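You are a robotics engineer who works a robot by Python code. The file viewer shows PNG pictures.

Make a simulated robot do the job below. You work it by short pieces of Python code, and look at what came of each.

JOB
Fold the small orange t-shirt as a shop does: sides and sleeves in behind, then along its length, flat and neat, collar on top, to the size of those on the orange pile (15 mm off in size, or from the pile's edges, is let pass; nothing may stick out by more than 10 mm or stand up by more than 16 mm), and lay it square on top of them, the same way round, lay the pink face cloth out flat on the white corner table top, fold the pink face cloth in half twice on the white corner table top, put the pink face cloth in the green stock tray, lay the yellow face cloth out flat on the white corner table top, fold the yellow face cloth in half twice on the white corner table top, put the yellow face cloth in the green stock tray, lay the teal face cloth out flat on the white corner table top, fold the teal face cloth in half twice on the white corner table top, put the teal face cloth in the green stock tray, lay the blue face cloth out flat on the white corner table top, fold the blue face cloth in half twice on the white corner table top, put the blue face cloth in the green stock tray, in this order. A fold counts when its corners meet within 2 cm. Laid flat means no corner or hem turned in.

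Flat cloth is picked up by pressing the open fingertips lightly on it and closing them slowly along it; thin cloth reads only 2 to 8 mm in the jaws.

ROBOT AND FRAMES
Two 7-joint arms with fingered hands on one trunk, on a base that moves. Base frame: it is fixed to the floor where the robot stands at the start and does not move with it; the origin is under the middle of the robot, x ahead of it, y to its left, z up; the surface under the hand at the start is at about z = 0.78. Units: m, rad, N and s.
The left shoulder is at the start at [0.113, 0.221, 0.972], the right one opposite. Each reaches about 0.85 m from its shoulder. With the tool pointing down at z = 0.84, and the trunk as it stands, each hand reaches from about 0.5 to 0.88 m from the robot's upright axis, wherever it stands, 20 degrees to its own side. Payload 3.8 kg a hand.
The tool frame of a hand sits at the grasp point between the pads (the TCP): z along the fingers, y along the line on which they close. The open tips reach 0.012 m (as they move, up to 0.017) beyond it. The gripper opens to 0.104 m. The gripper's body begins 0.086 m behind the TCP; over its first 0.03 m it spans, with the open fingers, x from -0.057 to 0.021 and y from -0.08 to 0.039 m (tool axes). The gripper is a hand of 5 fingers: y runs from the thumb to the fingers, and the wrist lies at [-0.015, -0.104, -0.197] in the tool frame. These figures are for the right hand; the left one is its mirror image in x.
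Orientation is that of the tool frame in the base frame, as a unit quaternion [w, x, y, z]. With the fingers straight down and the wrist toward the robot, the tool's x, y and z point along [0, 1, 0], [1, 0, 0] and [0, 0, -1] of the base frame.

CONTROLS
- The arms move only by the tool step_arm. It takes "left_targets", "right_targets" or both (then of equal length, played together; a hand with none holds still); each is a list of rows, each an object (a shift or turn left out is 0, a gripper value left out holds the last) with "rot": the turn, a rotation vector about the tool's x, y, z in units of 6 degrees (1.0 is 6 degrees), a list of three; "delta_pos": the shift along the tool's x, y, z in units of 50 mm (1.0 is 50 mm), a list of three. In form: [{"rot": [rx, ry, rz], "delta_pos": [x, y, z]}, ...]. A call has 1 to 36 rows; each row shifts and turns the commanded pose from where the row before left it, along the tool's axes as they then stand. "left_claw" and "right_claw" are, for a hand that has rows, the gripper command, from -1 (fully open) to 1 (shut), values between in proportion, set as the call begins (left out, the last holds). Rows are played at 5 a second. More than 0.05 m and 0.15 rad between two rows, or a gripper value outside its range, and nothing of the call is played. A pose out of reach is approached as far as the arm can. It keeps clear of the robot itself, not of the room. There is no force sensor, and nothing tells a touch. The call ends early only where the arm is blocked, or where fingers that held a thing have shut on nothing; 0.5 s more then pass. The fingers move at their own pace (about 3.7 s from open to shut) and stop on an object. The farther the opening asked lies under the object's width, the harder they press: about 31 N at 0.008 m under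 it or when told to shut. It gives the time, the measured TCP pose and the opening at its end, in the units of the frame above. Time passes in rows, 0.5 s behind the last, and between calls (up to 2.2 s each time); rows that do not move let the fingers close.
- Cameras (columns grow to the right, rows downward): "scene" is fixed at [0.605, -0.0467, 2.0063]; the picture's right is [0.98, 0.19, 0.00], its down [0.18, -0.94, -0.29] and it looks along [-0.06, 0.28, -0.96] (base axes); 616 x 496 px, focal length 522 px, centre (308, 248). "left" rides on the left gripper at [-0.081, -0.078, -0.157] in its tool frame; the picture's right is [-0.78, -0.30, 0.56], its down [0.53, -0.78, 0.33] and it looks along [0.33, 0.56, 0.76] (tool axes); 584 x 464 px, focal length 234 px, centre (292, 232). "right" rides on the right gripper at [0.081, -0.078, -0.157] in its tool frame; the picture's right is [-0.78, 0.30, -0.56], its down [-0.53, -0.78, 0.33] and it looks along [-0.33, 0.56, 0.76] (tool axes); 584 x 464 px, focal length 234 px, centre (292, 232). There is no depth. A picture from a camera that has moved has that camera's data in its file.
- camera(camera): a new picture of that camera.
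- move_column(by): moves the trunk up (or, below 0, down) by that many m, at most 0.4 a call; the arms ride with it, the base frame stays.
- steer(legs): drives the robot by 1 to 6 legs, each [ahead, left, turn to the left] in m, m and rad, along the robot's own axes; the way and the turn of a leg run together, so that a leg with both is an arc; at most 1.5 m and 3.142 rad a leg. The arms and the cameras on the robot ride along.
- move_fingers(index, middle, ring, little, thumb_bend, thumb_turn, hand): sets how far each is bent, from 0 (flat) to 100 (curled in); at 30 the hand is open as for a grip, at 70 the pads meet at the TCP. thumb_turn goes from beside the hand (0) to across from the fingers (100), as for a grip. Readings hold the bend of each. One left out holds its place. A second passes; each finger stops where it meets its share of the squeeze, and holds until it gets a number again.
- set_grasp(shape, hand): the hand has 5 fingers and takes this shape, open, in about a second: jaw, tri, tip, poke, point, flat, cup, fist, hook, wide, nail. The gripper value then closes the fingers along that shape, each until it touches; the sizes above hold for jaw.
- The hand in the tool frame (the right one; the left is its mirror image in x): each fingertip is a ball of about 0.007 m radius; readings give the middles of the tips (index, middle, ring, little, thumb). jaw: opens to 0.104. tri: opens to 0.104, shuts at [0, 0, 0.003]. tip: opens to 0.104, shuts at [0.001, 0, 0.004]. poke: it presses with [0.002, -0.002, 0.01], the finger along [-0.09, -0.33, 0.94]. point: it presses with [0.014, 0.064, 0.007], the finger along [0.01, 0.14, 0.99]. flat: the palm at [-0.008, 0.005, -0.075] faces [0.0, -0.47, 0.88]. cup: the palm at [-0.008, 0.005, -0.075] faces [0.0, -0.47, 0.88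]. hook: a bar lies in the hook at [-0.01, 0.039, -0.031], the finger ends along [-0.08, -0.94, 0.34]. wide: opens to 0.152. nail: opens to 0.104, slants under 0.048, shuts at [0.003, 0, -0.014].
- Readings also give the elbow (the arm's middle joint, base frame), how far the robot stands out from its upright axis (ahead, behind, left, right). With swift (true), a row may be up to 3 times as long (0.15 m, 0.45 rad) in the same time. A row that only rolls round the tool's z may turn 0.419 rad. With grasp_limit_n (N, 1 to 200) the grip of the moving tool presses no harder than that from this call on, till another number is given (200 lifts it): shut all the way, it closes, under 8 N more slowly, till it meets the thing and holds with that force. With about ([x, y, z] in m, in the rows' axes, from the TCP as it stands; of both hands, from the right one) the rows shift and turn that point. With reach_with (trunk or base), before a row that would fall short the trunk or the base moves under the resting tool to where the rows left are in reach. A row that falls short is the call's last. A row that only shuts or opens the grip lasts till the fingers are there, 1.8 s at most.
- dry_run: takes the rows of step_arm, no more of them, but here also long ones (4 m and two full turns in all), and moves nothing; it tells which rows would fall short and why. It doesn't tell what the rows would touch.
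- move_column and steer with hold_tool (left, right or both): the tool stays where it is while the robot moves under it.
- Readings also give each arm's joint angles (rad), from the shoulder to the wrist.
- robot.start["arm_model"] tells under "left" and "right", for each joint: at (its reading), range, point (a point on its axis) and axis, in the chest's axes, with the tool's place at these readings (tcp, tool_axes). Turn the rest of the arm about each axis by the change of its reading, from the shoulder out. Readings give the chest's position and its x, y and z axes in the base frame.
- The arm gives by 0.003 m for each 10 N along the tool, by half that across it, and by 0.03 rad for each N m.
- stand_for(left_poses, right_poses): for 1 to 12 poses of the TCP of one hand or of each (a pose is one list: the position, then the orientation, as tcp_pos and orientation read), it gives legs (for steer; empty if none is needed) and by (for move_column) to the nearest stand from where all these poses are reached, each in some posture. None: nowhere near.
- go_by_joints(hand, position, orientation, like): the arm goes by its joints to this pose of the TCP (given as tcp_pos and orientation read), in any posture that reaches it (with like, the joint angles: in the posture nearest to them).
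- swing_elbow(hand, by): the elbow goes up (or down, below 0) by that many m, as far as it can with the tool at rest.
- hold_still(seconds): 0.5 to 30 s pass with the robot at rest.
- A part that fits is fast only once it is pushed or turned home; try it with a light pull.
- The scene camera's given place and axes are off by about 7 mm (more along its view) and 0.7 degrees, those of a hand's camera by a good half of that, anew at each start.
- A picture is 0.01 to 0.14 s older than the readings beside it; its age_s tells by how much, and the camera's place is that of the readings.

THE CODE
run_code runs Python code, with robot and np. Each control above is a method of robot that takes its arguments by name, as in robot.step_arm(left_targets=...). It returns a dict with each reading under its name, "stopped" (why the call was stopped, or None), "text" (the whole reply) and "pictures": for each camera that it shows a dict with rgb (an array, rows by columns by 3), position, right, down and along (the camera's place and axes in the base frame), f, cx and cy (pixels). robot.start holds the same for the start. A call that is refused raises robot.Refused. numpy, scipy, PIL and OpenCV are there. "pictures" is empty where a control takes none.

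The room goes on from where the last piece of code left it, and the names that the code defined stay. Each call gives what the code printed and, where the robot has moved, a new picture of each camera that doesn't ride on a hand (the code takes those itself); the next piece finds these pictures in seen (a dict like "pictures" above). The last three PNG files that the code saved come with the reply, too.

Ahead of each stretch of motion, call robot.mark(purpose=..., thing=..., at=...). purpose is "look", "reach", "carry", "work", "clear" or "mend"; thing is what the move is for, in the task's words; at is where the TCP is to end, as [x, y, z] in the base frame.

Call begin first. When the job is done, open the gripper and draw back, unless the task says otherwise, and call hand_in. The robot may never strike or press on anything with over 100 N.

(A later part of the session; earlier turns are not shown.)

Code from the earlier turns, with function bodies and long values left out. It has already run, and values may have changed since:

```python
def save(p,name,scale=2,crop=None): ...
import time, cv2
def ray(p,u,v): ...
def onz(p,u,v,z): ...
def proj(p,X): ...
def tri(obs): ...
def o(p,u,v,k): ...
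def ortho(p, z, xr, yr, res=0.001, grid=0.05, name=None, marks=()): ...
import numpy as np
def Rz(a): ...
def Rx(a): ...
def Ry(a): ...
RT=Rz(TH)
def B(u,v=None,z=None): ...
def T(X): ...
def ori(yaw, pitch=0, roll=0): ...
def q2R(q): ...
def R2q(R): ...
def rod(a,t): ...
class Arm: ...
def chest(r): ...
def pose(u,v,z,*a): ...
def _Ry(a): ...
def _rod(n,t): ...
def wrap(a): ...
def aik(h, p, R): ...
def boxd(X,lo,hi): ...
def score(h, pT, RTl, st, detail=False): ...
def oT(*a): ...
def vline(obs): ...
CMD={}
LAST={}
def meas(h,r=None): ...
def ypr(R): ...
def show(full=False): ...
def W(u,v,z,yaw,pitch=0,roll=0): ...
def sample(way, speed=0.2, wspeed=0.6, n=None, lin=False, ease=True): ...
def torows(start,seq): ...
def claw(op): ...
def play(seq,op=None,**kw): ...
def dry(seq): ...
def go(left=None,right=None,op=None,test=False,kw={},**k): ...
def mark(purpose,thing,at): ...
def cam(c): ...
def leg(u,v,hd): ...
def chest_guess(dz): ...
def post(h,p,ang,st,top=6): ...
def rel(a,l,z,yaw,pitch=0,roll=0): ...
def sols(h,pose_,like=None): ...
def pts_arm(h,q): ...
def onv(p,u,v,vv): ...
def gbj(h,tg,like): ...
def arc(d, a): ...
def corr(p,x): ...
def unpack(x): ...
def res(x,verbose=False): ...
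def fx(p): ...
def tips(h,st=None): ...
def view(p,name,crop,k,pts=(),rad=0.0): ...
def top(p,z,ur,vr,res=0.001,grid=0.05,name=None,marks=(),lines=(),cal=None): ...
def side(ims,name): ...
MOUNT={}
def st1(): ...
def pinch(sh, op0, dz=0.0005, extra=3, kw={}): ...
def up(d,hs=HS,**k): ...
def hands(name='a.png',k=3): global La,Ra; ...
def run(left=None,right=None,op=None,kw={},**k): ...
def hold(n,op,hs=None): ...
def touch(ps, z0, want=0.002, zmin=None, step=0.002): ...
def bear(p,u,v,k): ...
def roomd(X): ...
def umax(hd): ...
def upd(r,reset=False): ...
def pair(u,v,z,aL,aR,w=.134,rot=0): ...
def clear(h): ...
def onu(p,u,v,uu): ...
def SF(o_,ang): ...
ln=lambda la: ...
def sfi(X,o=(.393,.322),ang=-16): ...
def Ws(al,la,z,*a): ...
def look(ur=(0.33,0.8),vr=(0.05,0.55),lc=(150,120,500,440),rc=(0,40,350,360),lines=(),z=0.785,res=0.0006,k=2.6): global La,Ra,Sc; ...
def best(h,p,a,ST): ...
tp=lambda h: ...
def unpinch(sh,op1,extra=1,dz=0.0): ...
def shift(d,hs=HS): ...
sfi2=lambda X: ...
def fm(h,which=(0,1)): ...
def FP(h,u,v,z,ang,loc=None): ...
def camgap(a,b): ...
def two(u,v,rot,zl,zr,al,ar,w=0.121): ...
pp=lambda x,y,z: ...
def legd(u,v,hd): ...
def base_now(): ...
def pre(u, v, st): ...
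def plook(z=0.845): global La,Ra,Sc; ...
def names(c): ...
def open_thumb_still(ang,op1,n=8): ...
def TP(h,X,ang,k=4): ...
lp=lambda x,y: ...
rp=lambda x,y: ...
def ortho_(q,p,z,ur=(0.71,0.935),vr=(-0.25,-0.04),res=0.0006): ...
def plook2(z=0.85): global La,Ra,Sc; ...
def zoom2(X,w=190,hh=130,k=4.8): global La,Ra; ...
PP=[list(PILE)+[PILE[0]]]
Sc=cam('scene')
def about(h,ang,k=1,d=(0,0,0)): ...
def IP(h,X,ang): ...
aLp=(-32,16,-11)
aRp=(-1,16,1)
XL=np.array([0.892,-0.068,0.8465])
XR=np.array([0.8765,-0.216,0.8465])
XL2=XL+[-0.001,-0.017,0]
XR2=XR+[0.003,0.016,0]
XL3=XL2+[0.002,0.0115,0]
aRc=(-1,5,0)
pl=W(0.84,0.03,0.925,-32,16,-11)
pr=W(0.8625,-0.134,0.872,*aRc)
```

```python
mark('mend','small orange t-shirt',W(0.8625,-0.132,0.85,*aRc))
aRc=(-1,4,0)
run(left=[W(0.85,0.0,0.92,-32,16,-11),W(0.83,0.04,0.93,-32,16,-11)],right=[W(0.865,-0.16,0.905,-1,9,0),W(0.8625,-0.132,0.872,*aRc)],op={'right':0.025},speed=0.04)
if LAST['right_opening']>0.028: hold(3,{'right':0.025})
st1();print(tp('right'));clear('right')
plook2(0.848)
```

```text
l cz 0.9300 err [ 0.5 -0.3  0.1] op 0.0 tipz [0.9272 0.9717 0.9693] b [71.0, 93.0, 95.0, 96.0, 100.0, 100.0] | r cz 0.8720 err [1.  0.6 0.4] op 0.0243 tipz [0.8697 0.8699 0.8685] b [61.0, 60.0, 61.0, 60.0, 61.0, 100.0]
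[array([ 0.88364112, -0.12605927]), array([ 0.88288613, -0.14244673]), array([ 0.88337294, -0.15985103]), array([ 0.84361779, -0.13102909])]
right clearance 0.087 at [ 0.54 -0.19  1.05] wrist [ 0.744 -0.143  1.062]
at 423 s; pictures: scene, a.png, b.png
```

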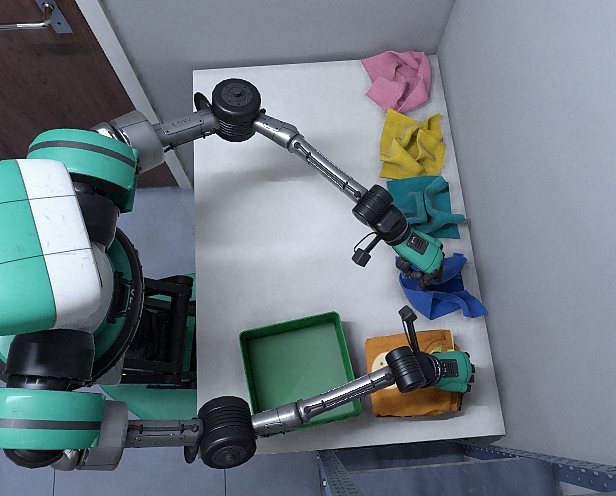

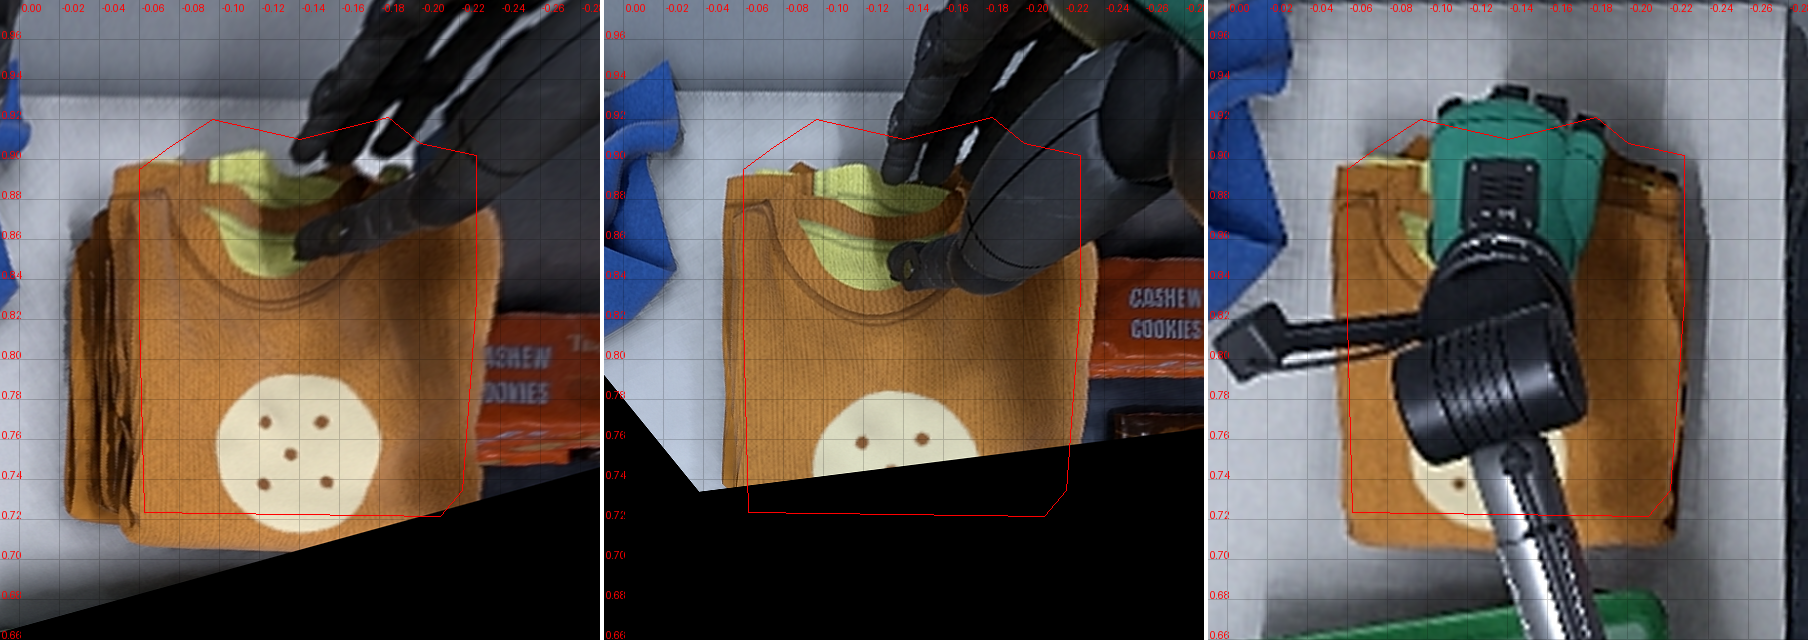

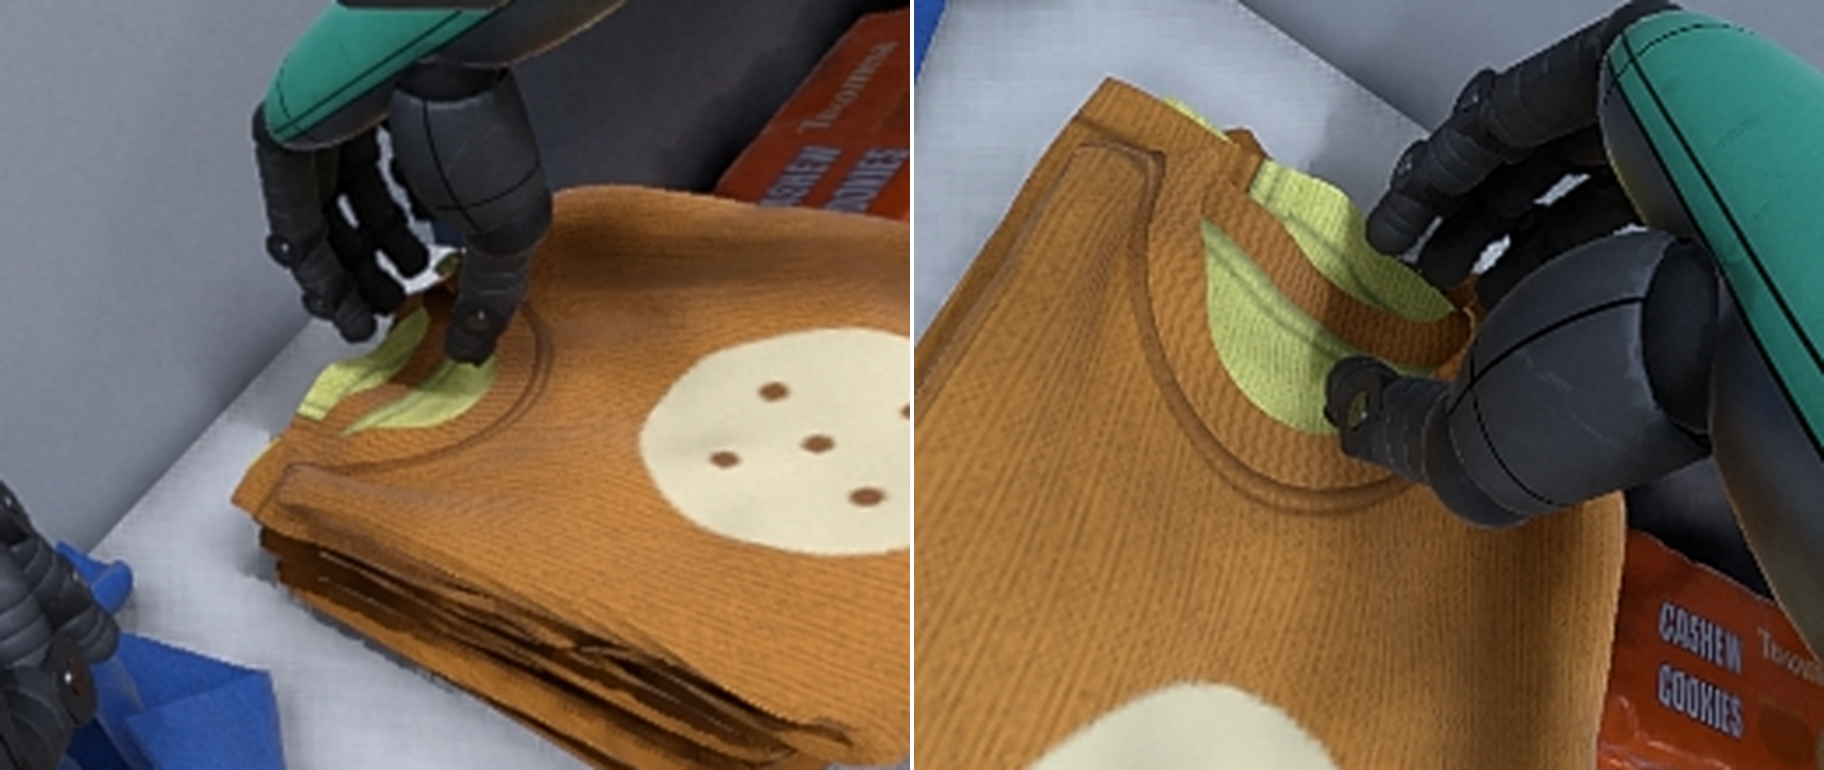

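```python
aRc=(-1,3,0)
run(right=[W(0.8615,-0.130,0.856,*aRc),W(0.8615,-0.130,0.8492,*aRc)],speed=0.04)
st1();print(tp('right'))
zoom2((0.865,-0.13,0.848),w=170,hh=130,k=5.3)
```

```text
l cz 0.9300 err [-0.5 -0.4  1.1] op 0.0 tipz [0.9282 0.9727 0.9703] b [71.0, 93.0, 95.0, 96.0, 100.0, 100.0] | r cz 0.8492 err [0.4 0.7 3.7] op 0.0244 tipz [0.8499 0.8501 0.8493] b [61.0, 60.0, 61.0, 60.0, 61.0, 100.0]
[array([ 0.88199726, -0.12394808]), array([ 0.88124642, -0.14033605]), array([ 0.88181625, -0.15775234]), array([ 0.84195824, -0.12891797])]
at 424 s; pictures: scene, b.png
```

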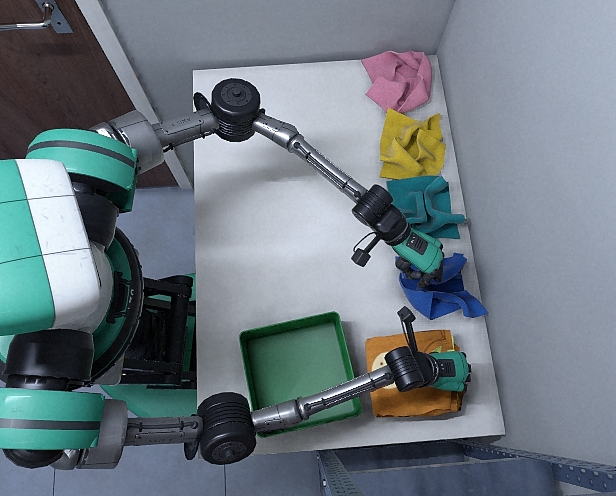

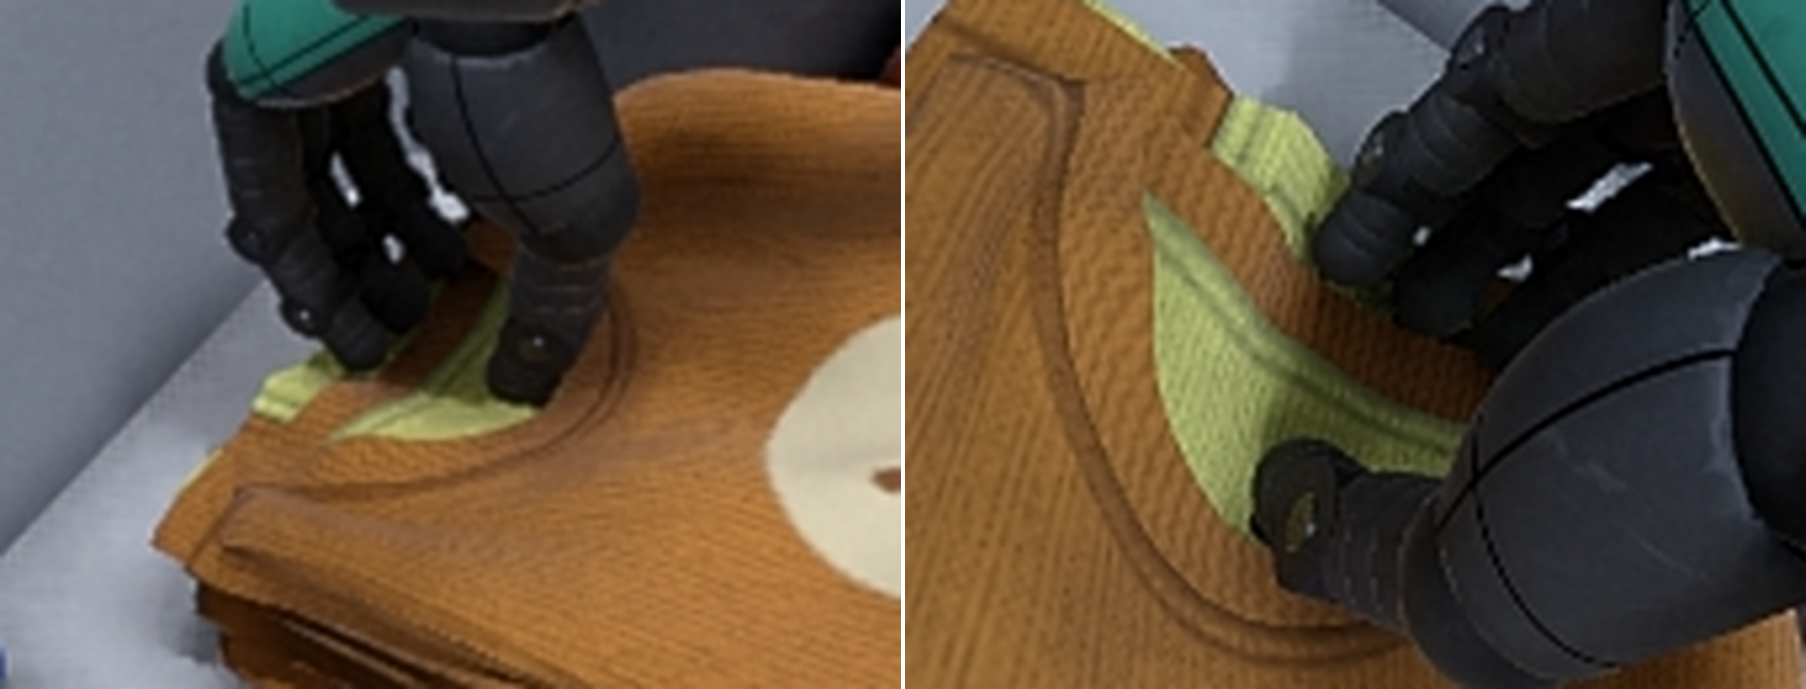

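```python
run(right=[W(0.8615,-0.130,0.8515,*aRc)],n=1) if False else go(right=[W(0.8615,-0.130,0.8515,*aRc)],n=1)
st1()
p,Rm=CMD['right'];yy=Rm[:,1].copy();yy[2]=0;yy/=np.linalg.norm(yy)
play({'right':[(p+yy*0.006*min(1,(i+1)/2),Rm) for i in range(3)]},{'right':0.0125})
st1();print(tp('right'))
zoom2((0.865,-0.13,0.848),w=170,hh=130,k=5.3)
```

```text
l cz 0.9300 err [-0.  -0.7  0.3] op 0.0 tipz [0.9274 0.9719 0.9695] b [71.0, 93.0, 95.0, 96.0, 100.0, 100.0] | r cz 0.8515 err [0.5 0.6 1.6] op 0.0256 tipz [0.8501 0.8503 0.8495] b [61.0, 60.0, 61.0, 60.0, 60.0, 100.0]
l cz 0.9300 err [ 0.2 -0.4  0.2] op 0.0 tipz [0.9273 0.9718 0.9695] b [71.0, 93.0, 95.0, 96.0, 100.0, 100.0] | r cz 0.8515 err [-0.2  0.3 -0.4] op 0.0149 tipz [0.8501 0.8486 0.851 ] b [70.0, 67.0, 68.0, 69.0, 65.0, 100.0]
[array([ 0.87685962, -0.12389924]), array([ 0.87876418, -0.14084761]), array([ 0.8764426 , -0.15749703]), array([ 0.86138664, -0.12835334])]
at 426 s; pictures: scene, b.png
```

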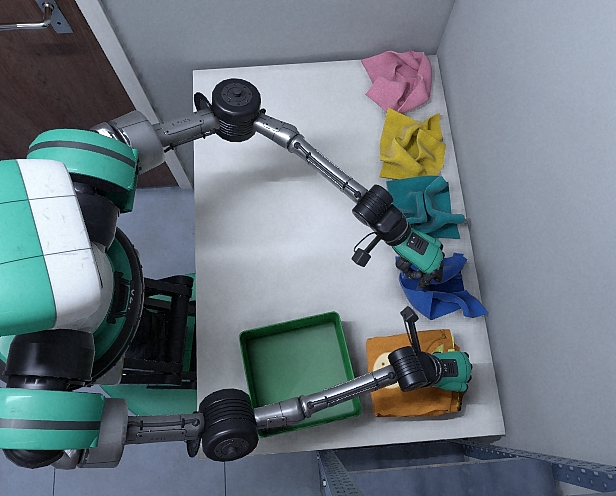

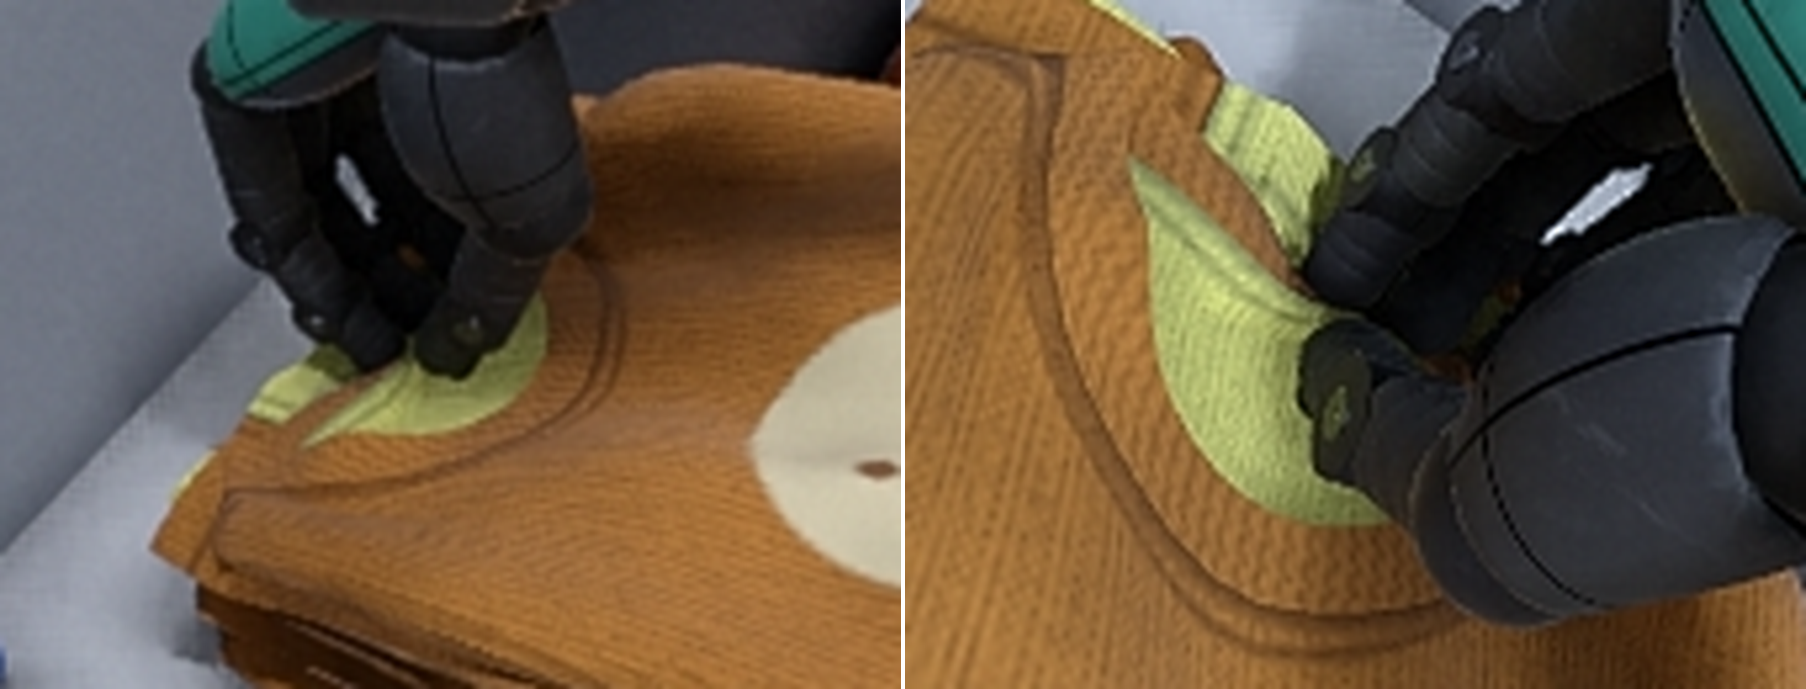

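```python
p,Rm=CMD['right']
play({'right':[(p,Rm)]*3},{'right':0},grasp_limit_n=12)
st1()
run(right=[(p+B(np.array([0.003,0,0.007])),Rm),(p+B(np.array([0.014,-0.002,0.009])),Rm)],speed=0.03)
st1();print(tp('right'))
plook2(0.848)
```

```text
l cz 0.9300 err [ 0.1 -0.4  0.3] op 0.0 tipz [0.9274 0.9719 0.9695] b [71.0, 93.0, 95.0, 96.0, 100.0, 100.0] | r cz 0.8515 err [-0.2  0.4  0.1] op 0.0075 tipz [0.849  0.8492 0.8501] b [69.0, 70.0, 70.0, 70.0, 68.0, 100.0]
l cz 0.9300 err [ 0.  -0.5  0.2] op 0.0 tipz [0.9273 0.9718 0.9694] b [71.0, 93.0, 95.0, 96.0, 100.0, 100.0] | r cz 0.8605 err [ 0.2 -0.   0.3] op 0.0067 tipz [0.8591 0.8583 0.8594] b [69.0, 70.0, 71.0, 71.0, 68.0, 100.0]
[array([ 0.89071197, -0.12551761]), array([ 0.88983446, -0.14410226]), array([ 0.88620534, -0.16062693]), array([ 0.87712493, -0.13221609])]
at 428 s; pictures: scene, a.png, b.png
```

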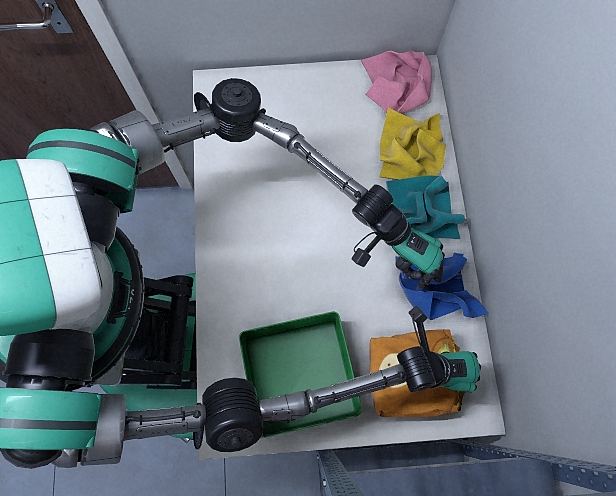

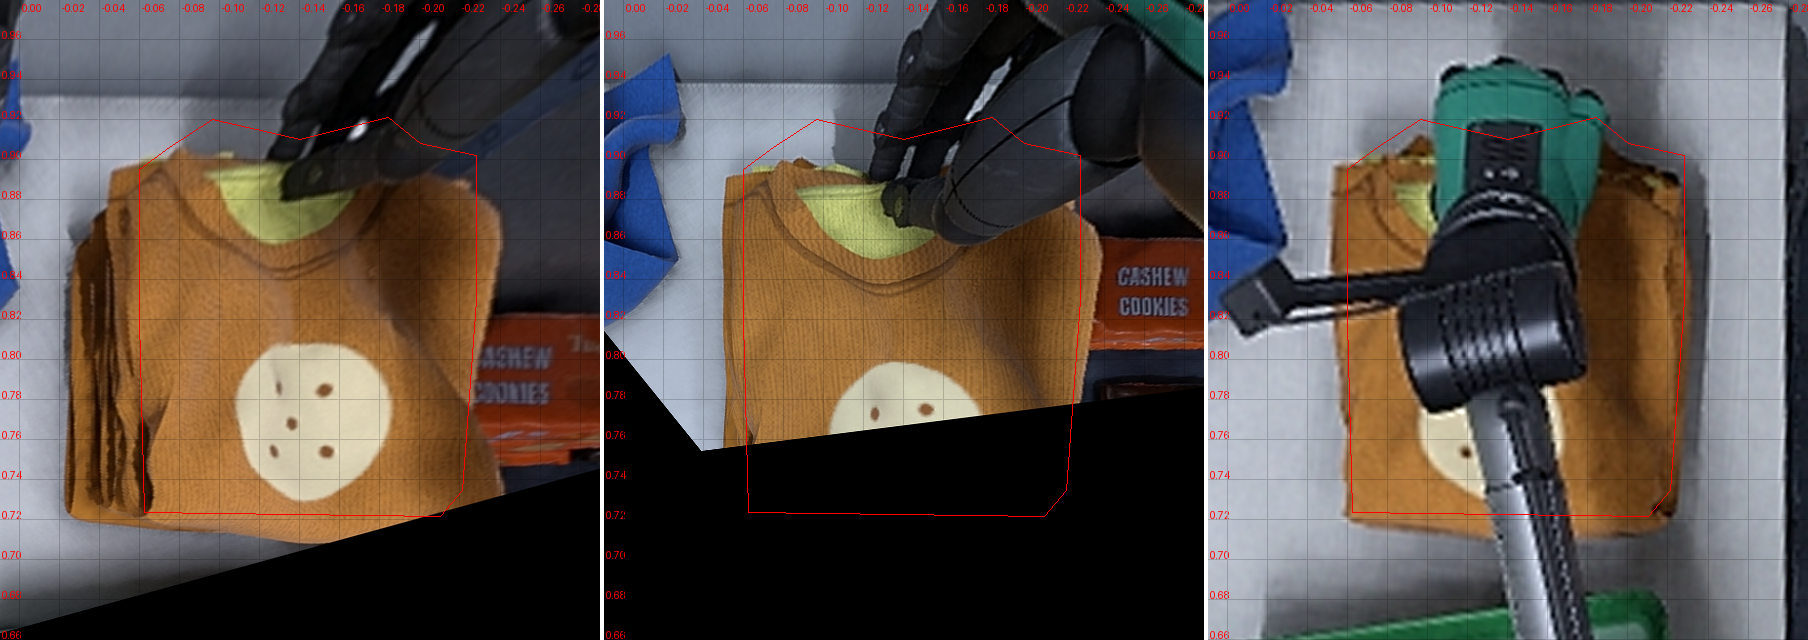

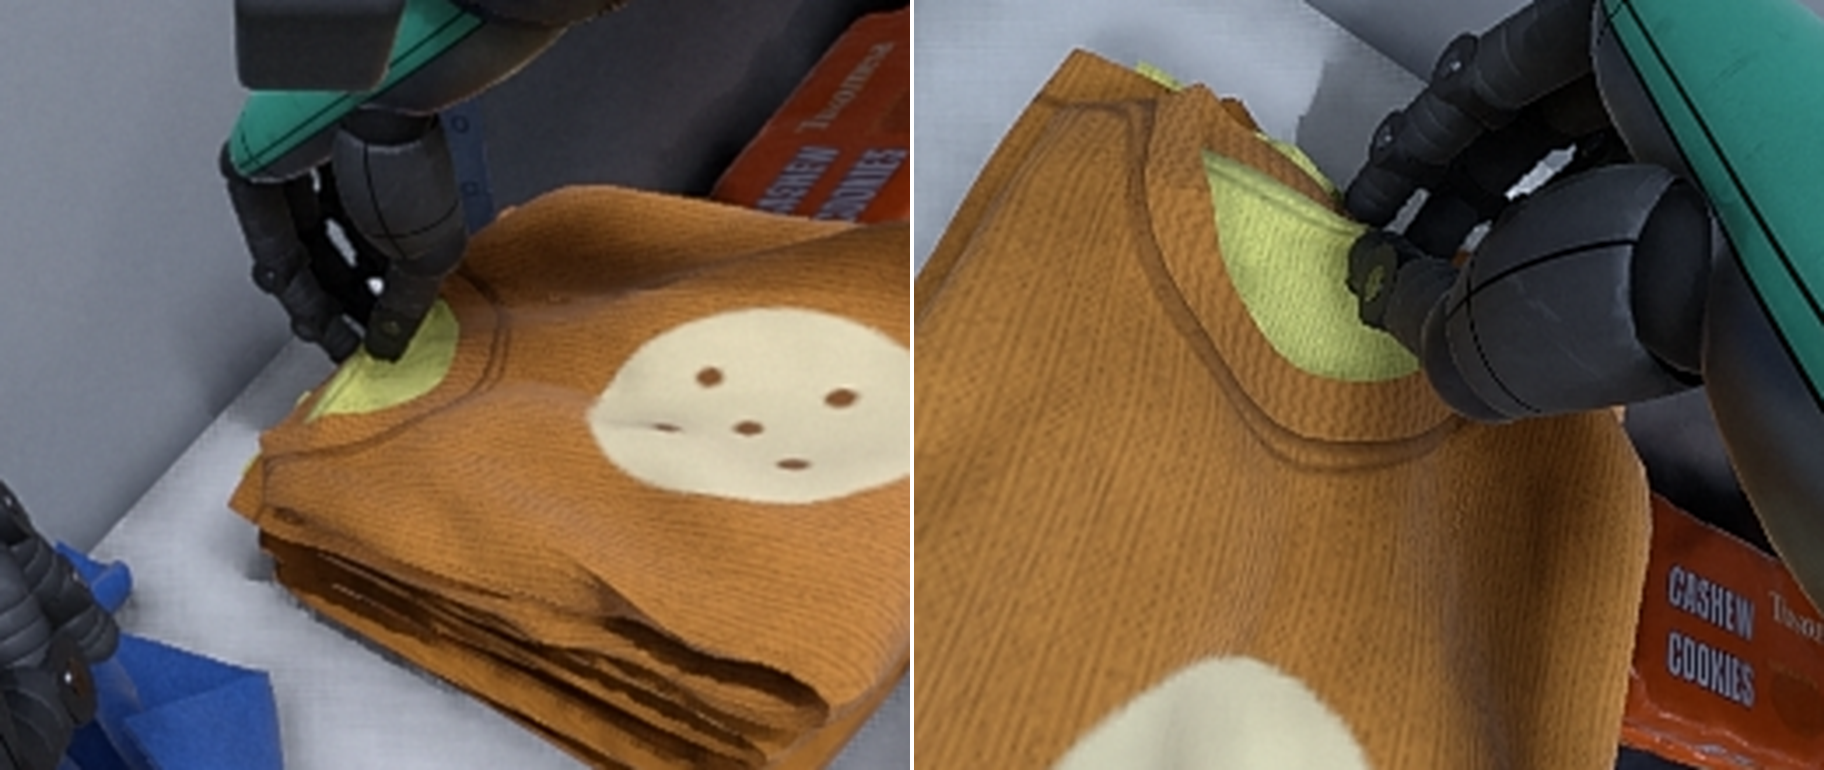

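```python
p,Rm=CMD['right']
run(right=[(p+B(np.array([0.011,-0.001,0.001])),W(0,0,0,-1,6,0)[1])],speed=0.03)
st1();print(tp('right'))
plook2(0.848)
```

```text
l cz 0.9300 err [-0.  -0.8  0.2] op 0.0 tipz [0.9273 0.9718 0.9695] b [71.0, 93.0, 95.0, 96.0, 100.0, 100.0] | r cz 0.8615 err [ 0.7 -0.9  0.6] op 0.0067 tipz [0.8608 0.8601 0.8604] b [69.0, 70.0, 71.0, 71.0, 68.0, 100.0]
[array([ 0.90229384, -0.12733936]), array([ 0.90151229, -0.14592801]), array([ 0.897789  , -0.16245872]), array([ 0.88873056, -0.13408036])]
at 429 s; pictures: scene, a.png, b.png
```

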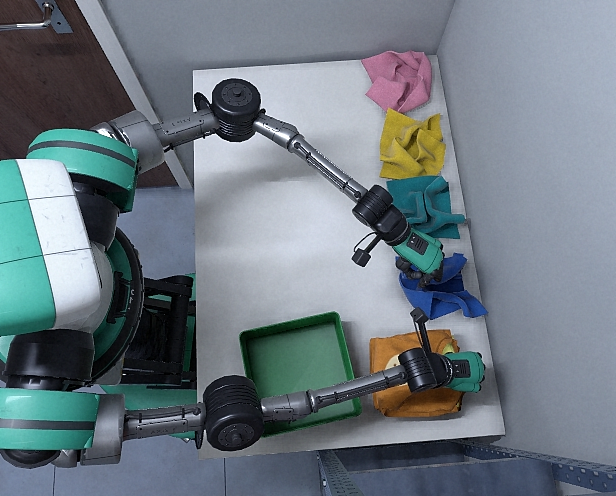

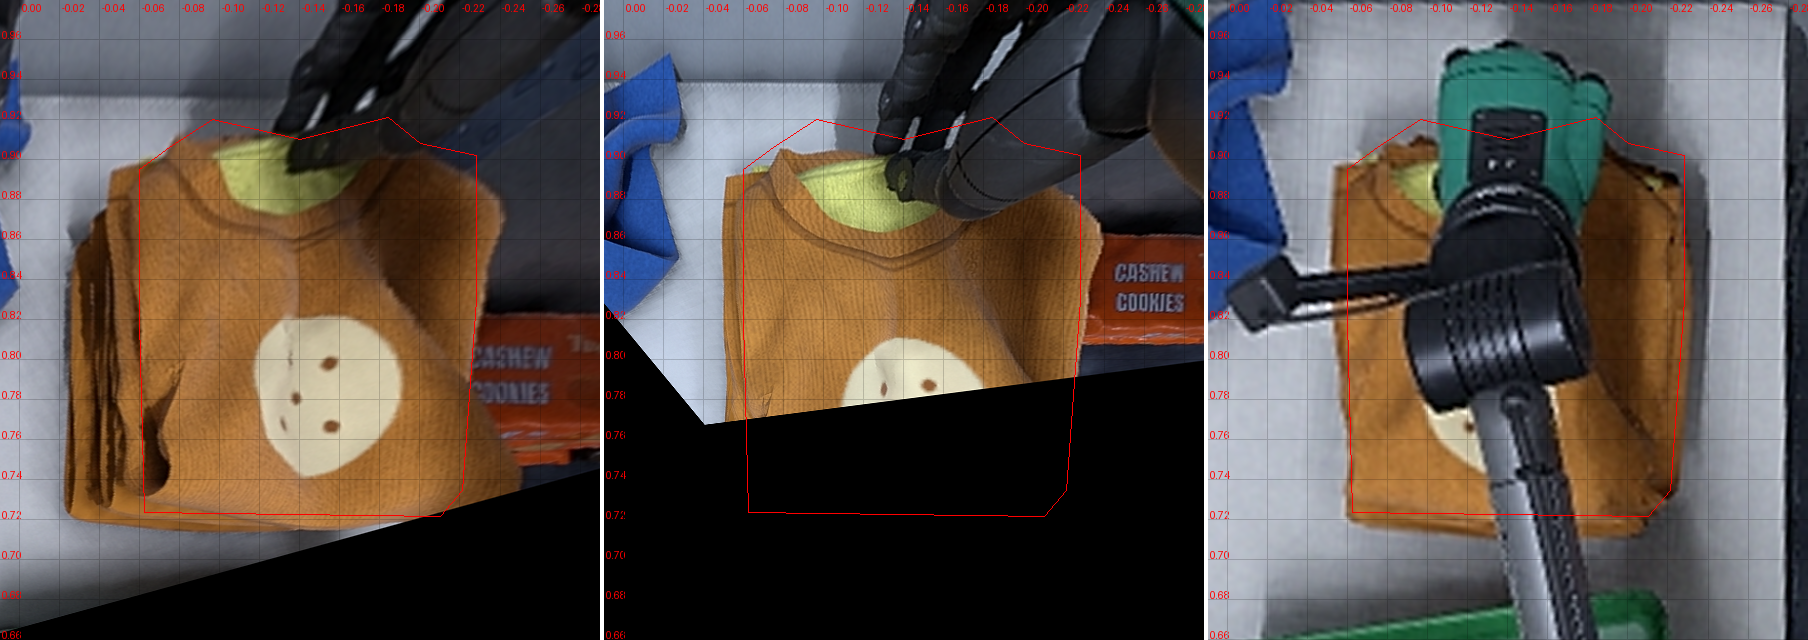

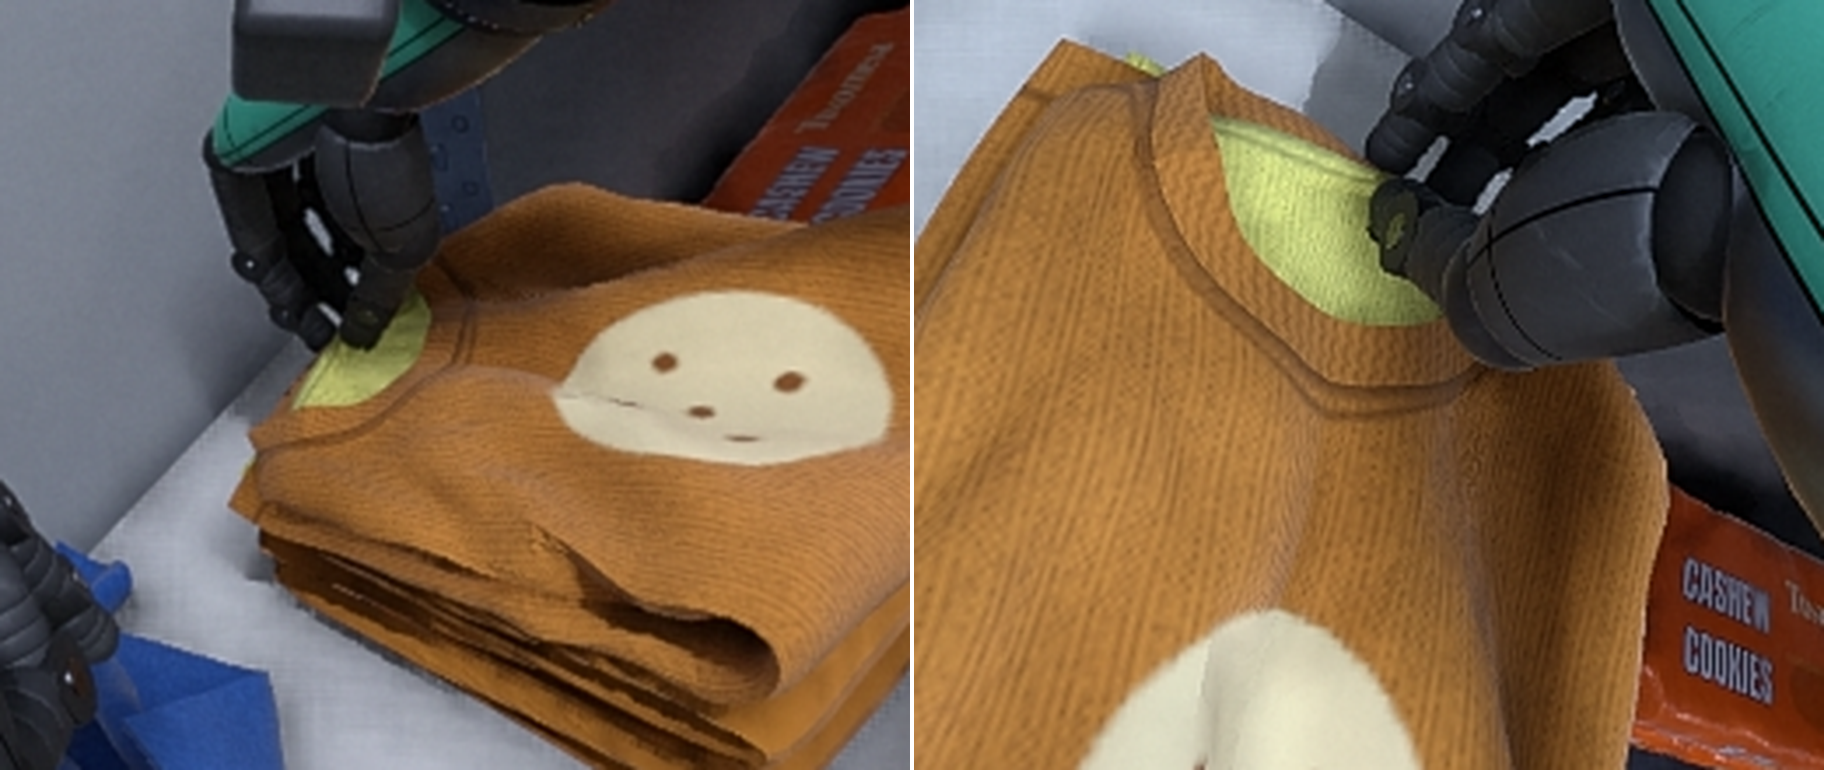

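```python
p,Rm=CMD['right']
run(right=[(p+B(np.array([-0.002,0,-0.009])),Rm)],speed=0.04)
open_thumb_still({'right':(-1,6,8,0)},0.026,n=6)
st1();print(tp('right'))
p,Rm=CMD['right']
aRs=(-1,10,3)
run(right=[(p+B(np.array([0.004,0,0.03])),Rm),W(0.85,-0.2,0.91,*aRs)],speed=0.08)
clear('right');clear('left')
plook2(0.852)
```

```text
l cz 0.9300 err [-0.1 -0.3  0.3] op 0.0 tipz [0.9274 0.9719 0.9695] b [71.0, 93.0, 95.0, 96.0, 100.0, 100.0] | r cz 0.8543 err [-1.7  0.1  0.3] op 0.0262 tipz [0.8535 0.8532 0.8477] b [60.0, 60.0, 60.0, 60.0, 59.0, 100.0]
[array([ 0.92081361, -0.12715824]), array([ 0.92055389, -0.14435615]), array([ 0.92088195, -0.16206697]), array([ 0.87981552, -0.13303604])]
right clearance 0.005 at [ 0.57 -0.27  1.07] wrist [ 0.712 -0.222  1.085]
left clearance 0.214 at [0.72 0.16 1.09] wrist [0.722 0.16  1.086]
at 434 s; pictures: scene, a.png, b.png
```

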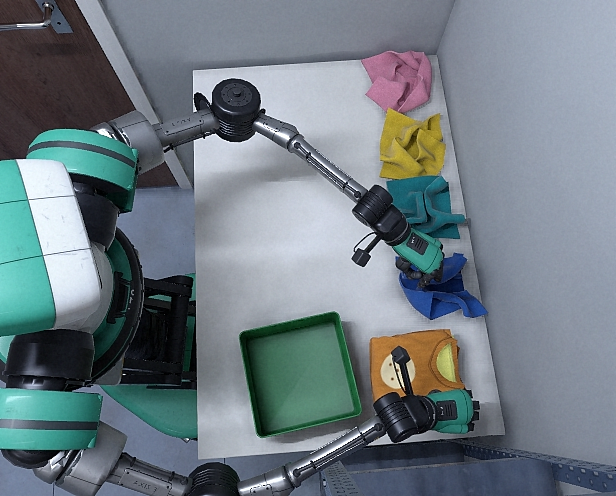

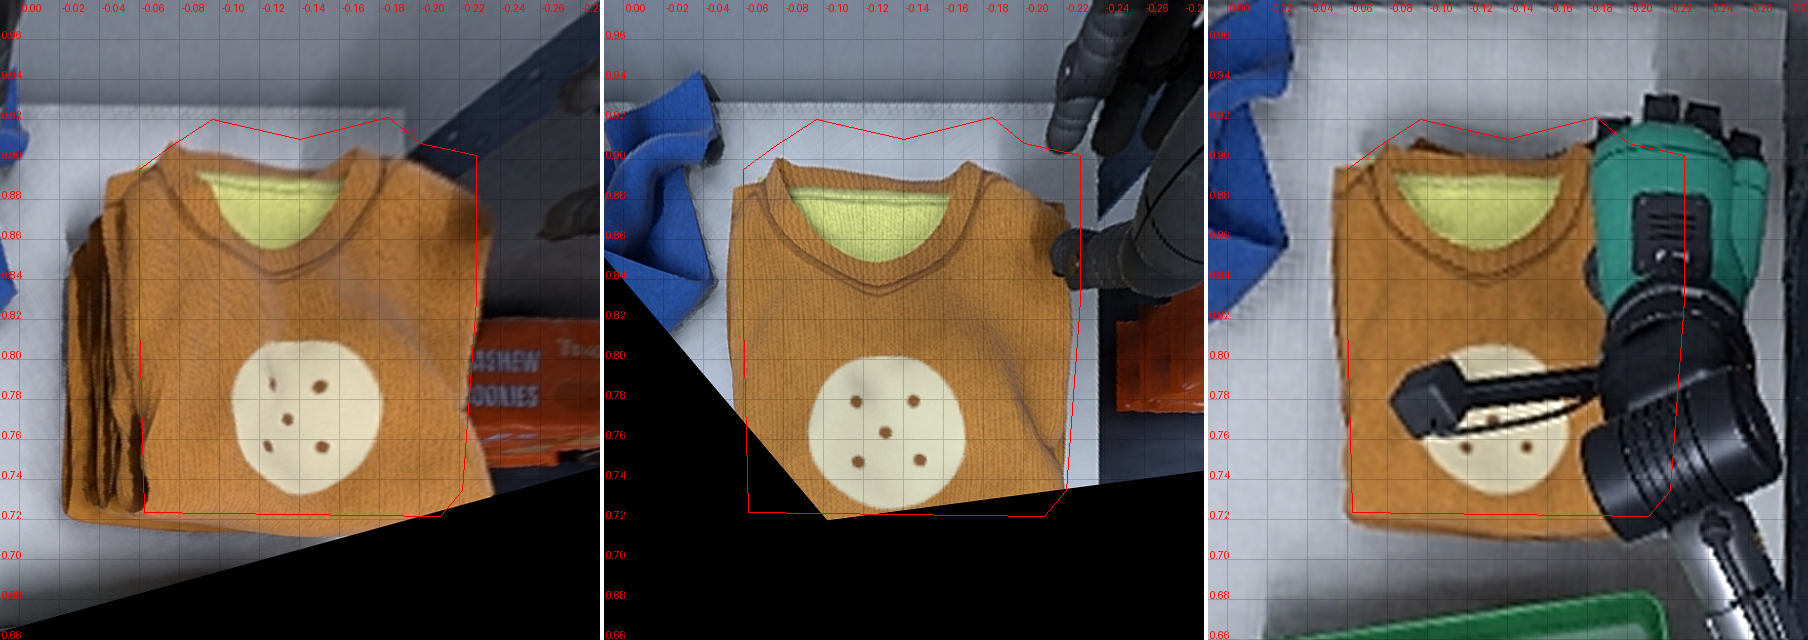

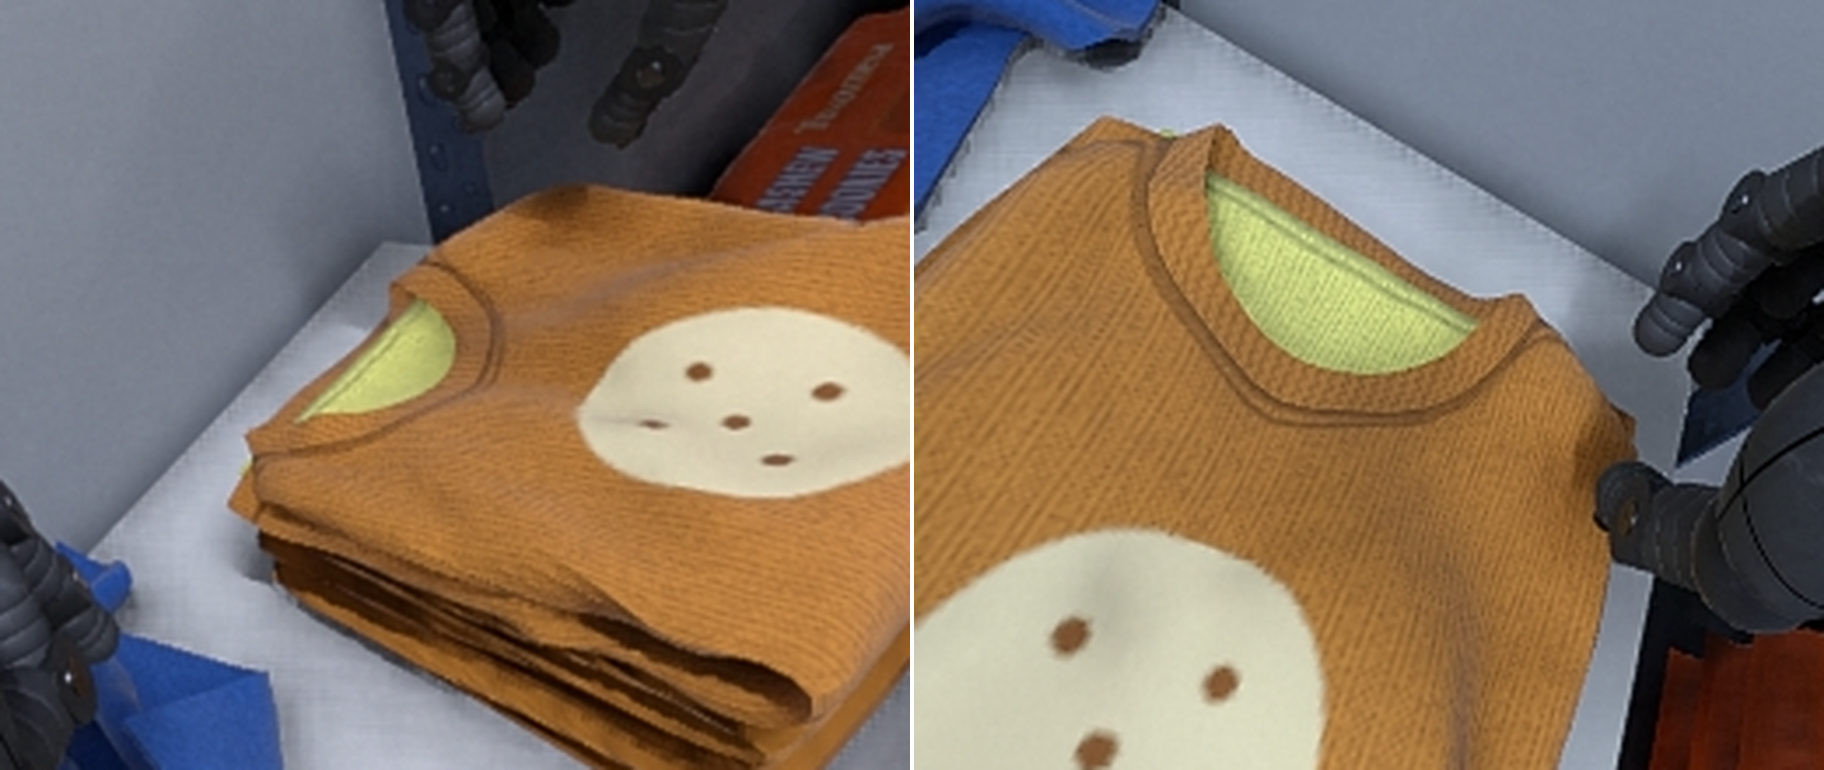

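```python
mark('clear','shelf upright',CMD['right'])
upd(robot.swing_elbow(hand='right',by=-0.07));clear('right');print(T(np.array(LAST['right_elbow'])) if 'right_elbow' in LAST else [k for k in LAST])
La=cam('left');Ra=cam('right');Sc=cam('scene')
print(T(La['position']),T(Ra['position']))
side([view(La,'b.png',(150,150,584,464),2.1),view(Ra,'b.png',(0,100,434,464),2.1)],'b.png')
```

```text
right clearance 0.04 at [ 0.68 -0.22  1.08] wrist [ 0.712 -0.221  1.085]
[ 0.39629579 -0.24366752  0.9958    ]
[0.70108075 0.05494256 1.0728    ] [ 0.74788601 -0.12241606  1.0541    ]
at 435 s; pictures: scene, b.png
```

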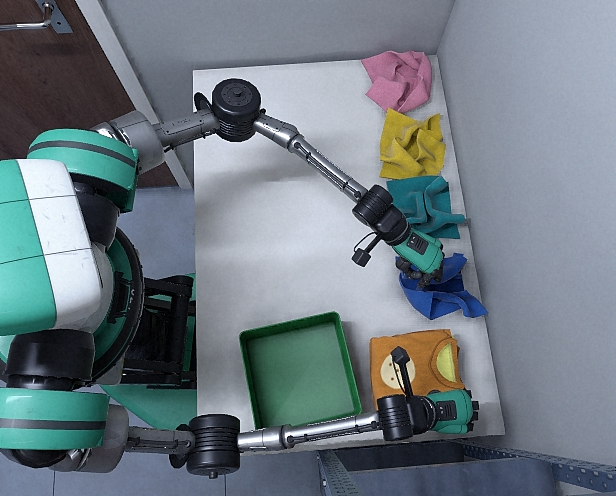

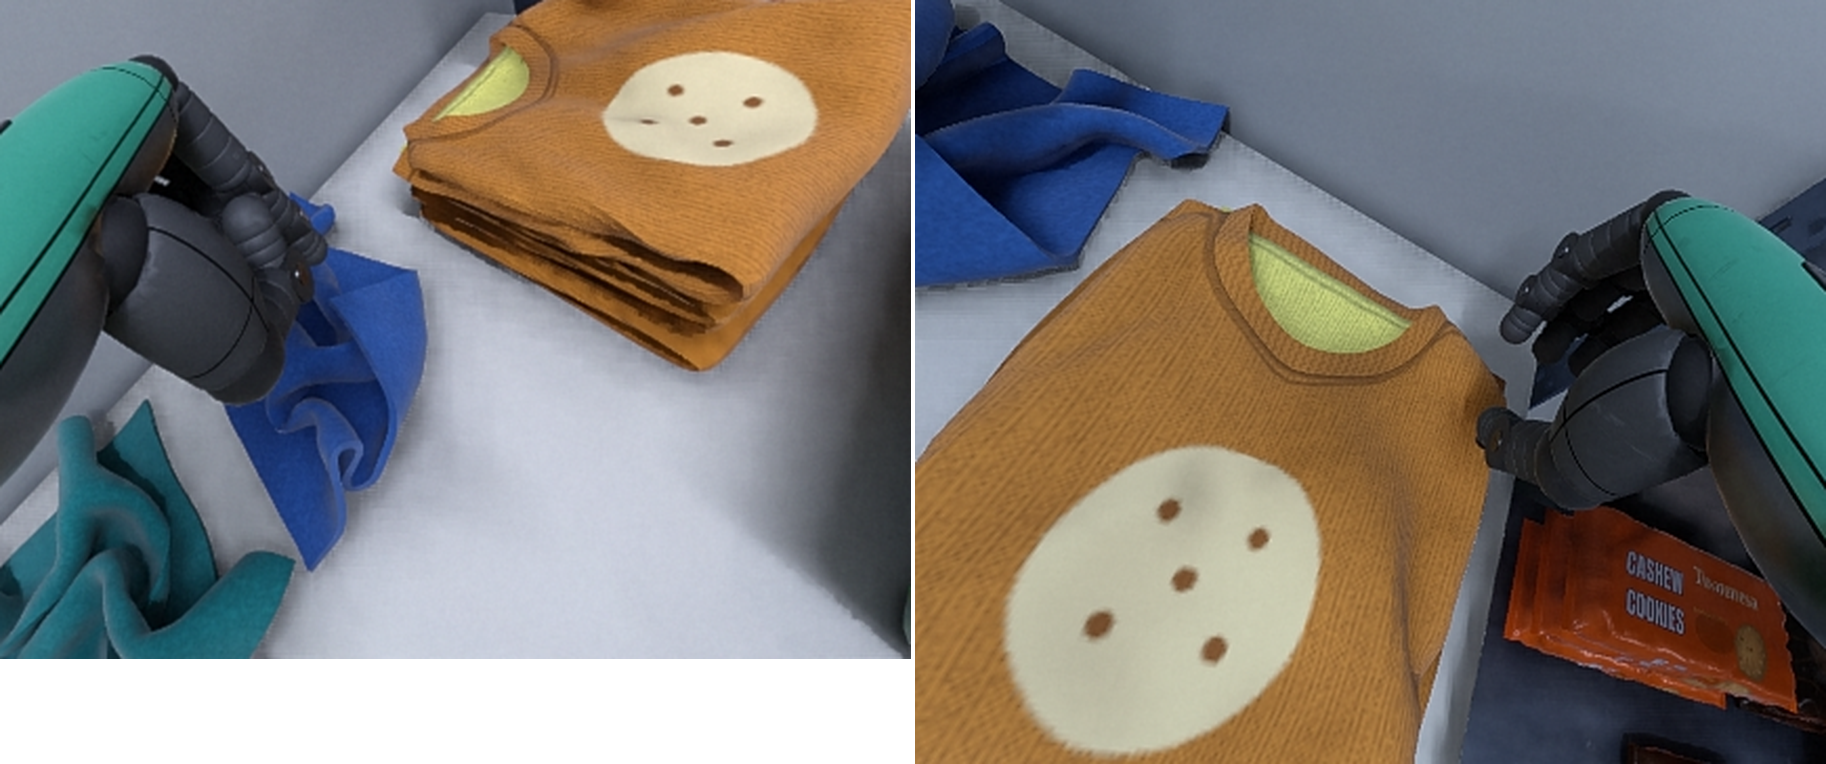

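```python
from scipy import ndimage as ndi
def warp(p,cal,z,ur,vr,res,du=0,dv=0):
    q=corr(p,cal) if cal is not None else fx(p)
    us=np.arange(ur[1],ur[0],-res)-res/2;vs=np.arange(vr[1],vr[0],-res)-res/2
    U,V=np.meshgrid(us,vs,indexing='ij');Xw=np.stack([U+du,V+dv,np.full_like(U,z) if np.isscalar(z) else z],-1)@RT.T
    uv=proj(q,Xw).astype(np.float32);uv[((Xw-q['position'])@q['along'])<0.01]=-100
    return cv2.remap(np.asarray(p['rgb']).astype(np.float32),uv[...,0]-0.5,uv[...,1]-0.5,cv2.INTER_LINEAR)
def hp(im,s1=0.8,s2=4):
    g=np.log(im.mean(2)+8);return cv2.GaussianBlur(g,(0,0),s1)-cv2.GaussianBlur(g,(0,0),s2)
def ncc(a,b,s=6):
    G=lambda x:cv2.GaussianBlur(x,(0,0),s)
    return G(a*b)/np.sqrt(G(a*a)*G(b*b)+1e-10)
def sweep(P1,c1,P2,c2,ur,vr,zs,res=0.001,du=0,dv=0,s=6):
    return np.array([ncc(hp(warp(P1,c1,z,ur,vr,res,du,dv)),hp(warp(P2,c2,z,ur,vr,res)),s) for z in zs])
zs=np.arange(0.836,0.892,0.001);ur=(0.70,0.92);vr=(-0.24,-0.04)
for du in (0.002,0.003,0.004,0.005,0.006,0.007):
    C=sweep(La,MOUNT['left'],Ra,MOUNT['right'],ur,vr,zs,du=du);print(du,C.max(0)[20:190,20:180].mean())
```

```text
0.002 0.45863834
0.003 0.5017549
0.004 0.5521867
0.005 0.5809536
0.006 0.5612644
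0.007 0.5106259
at 435 s; pictures: none, as the robot has not moved
```

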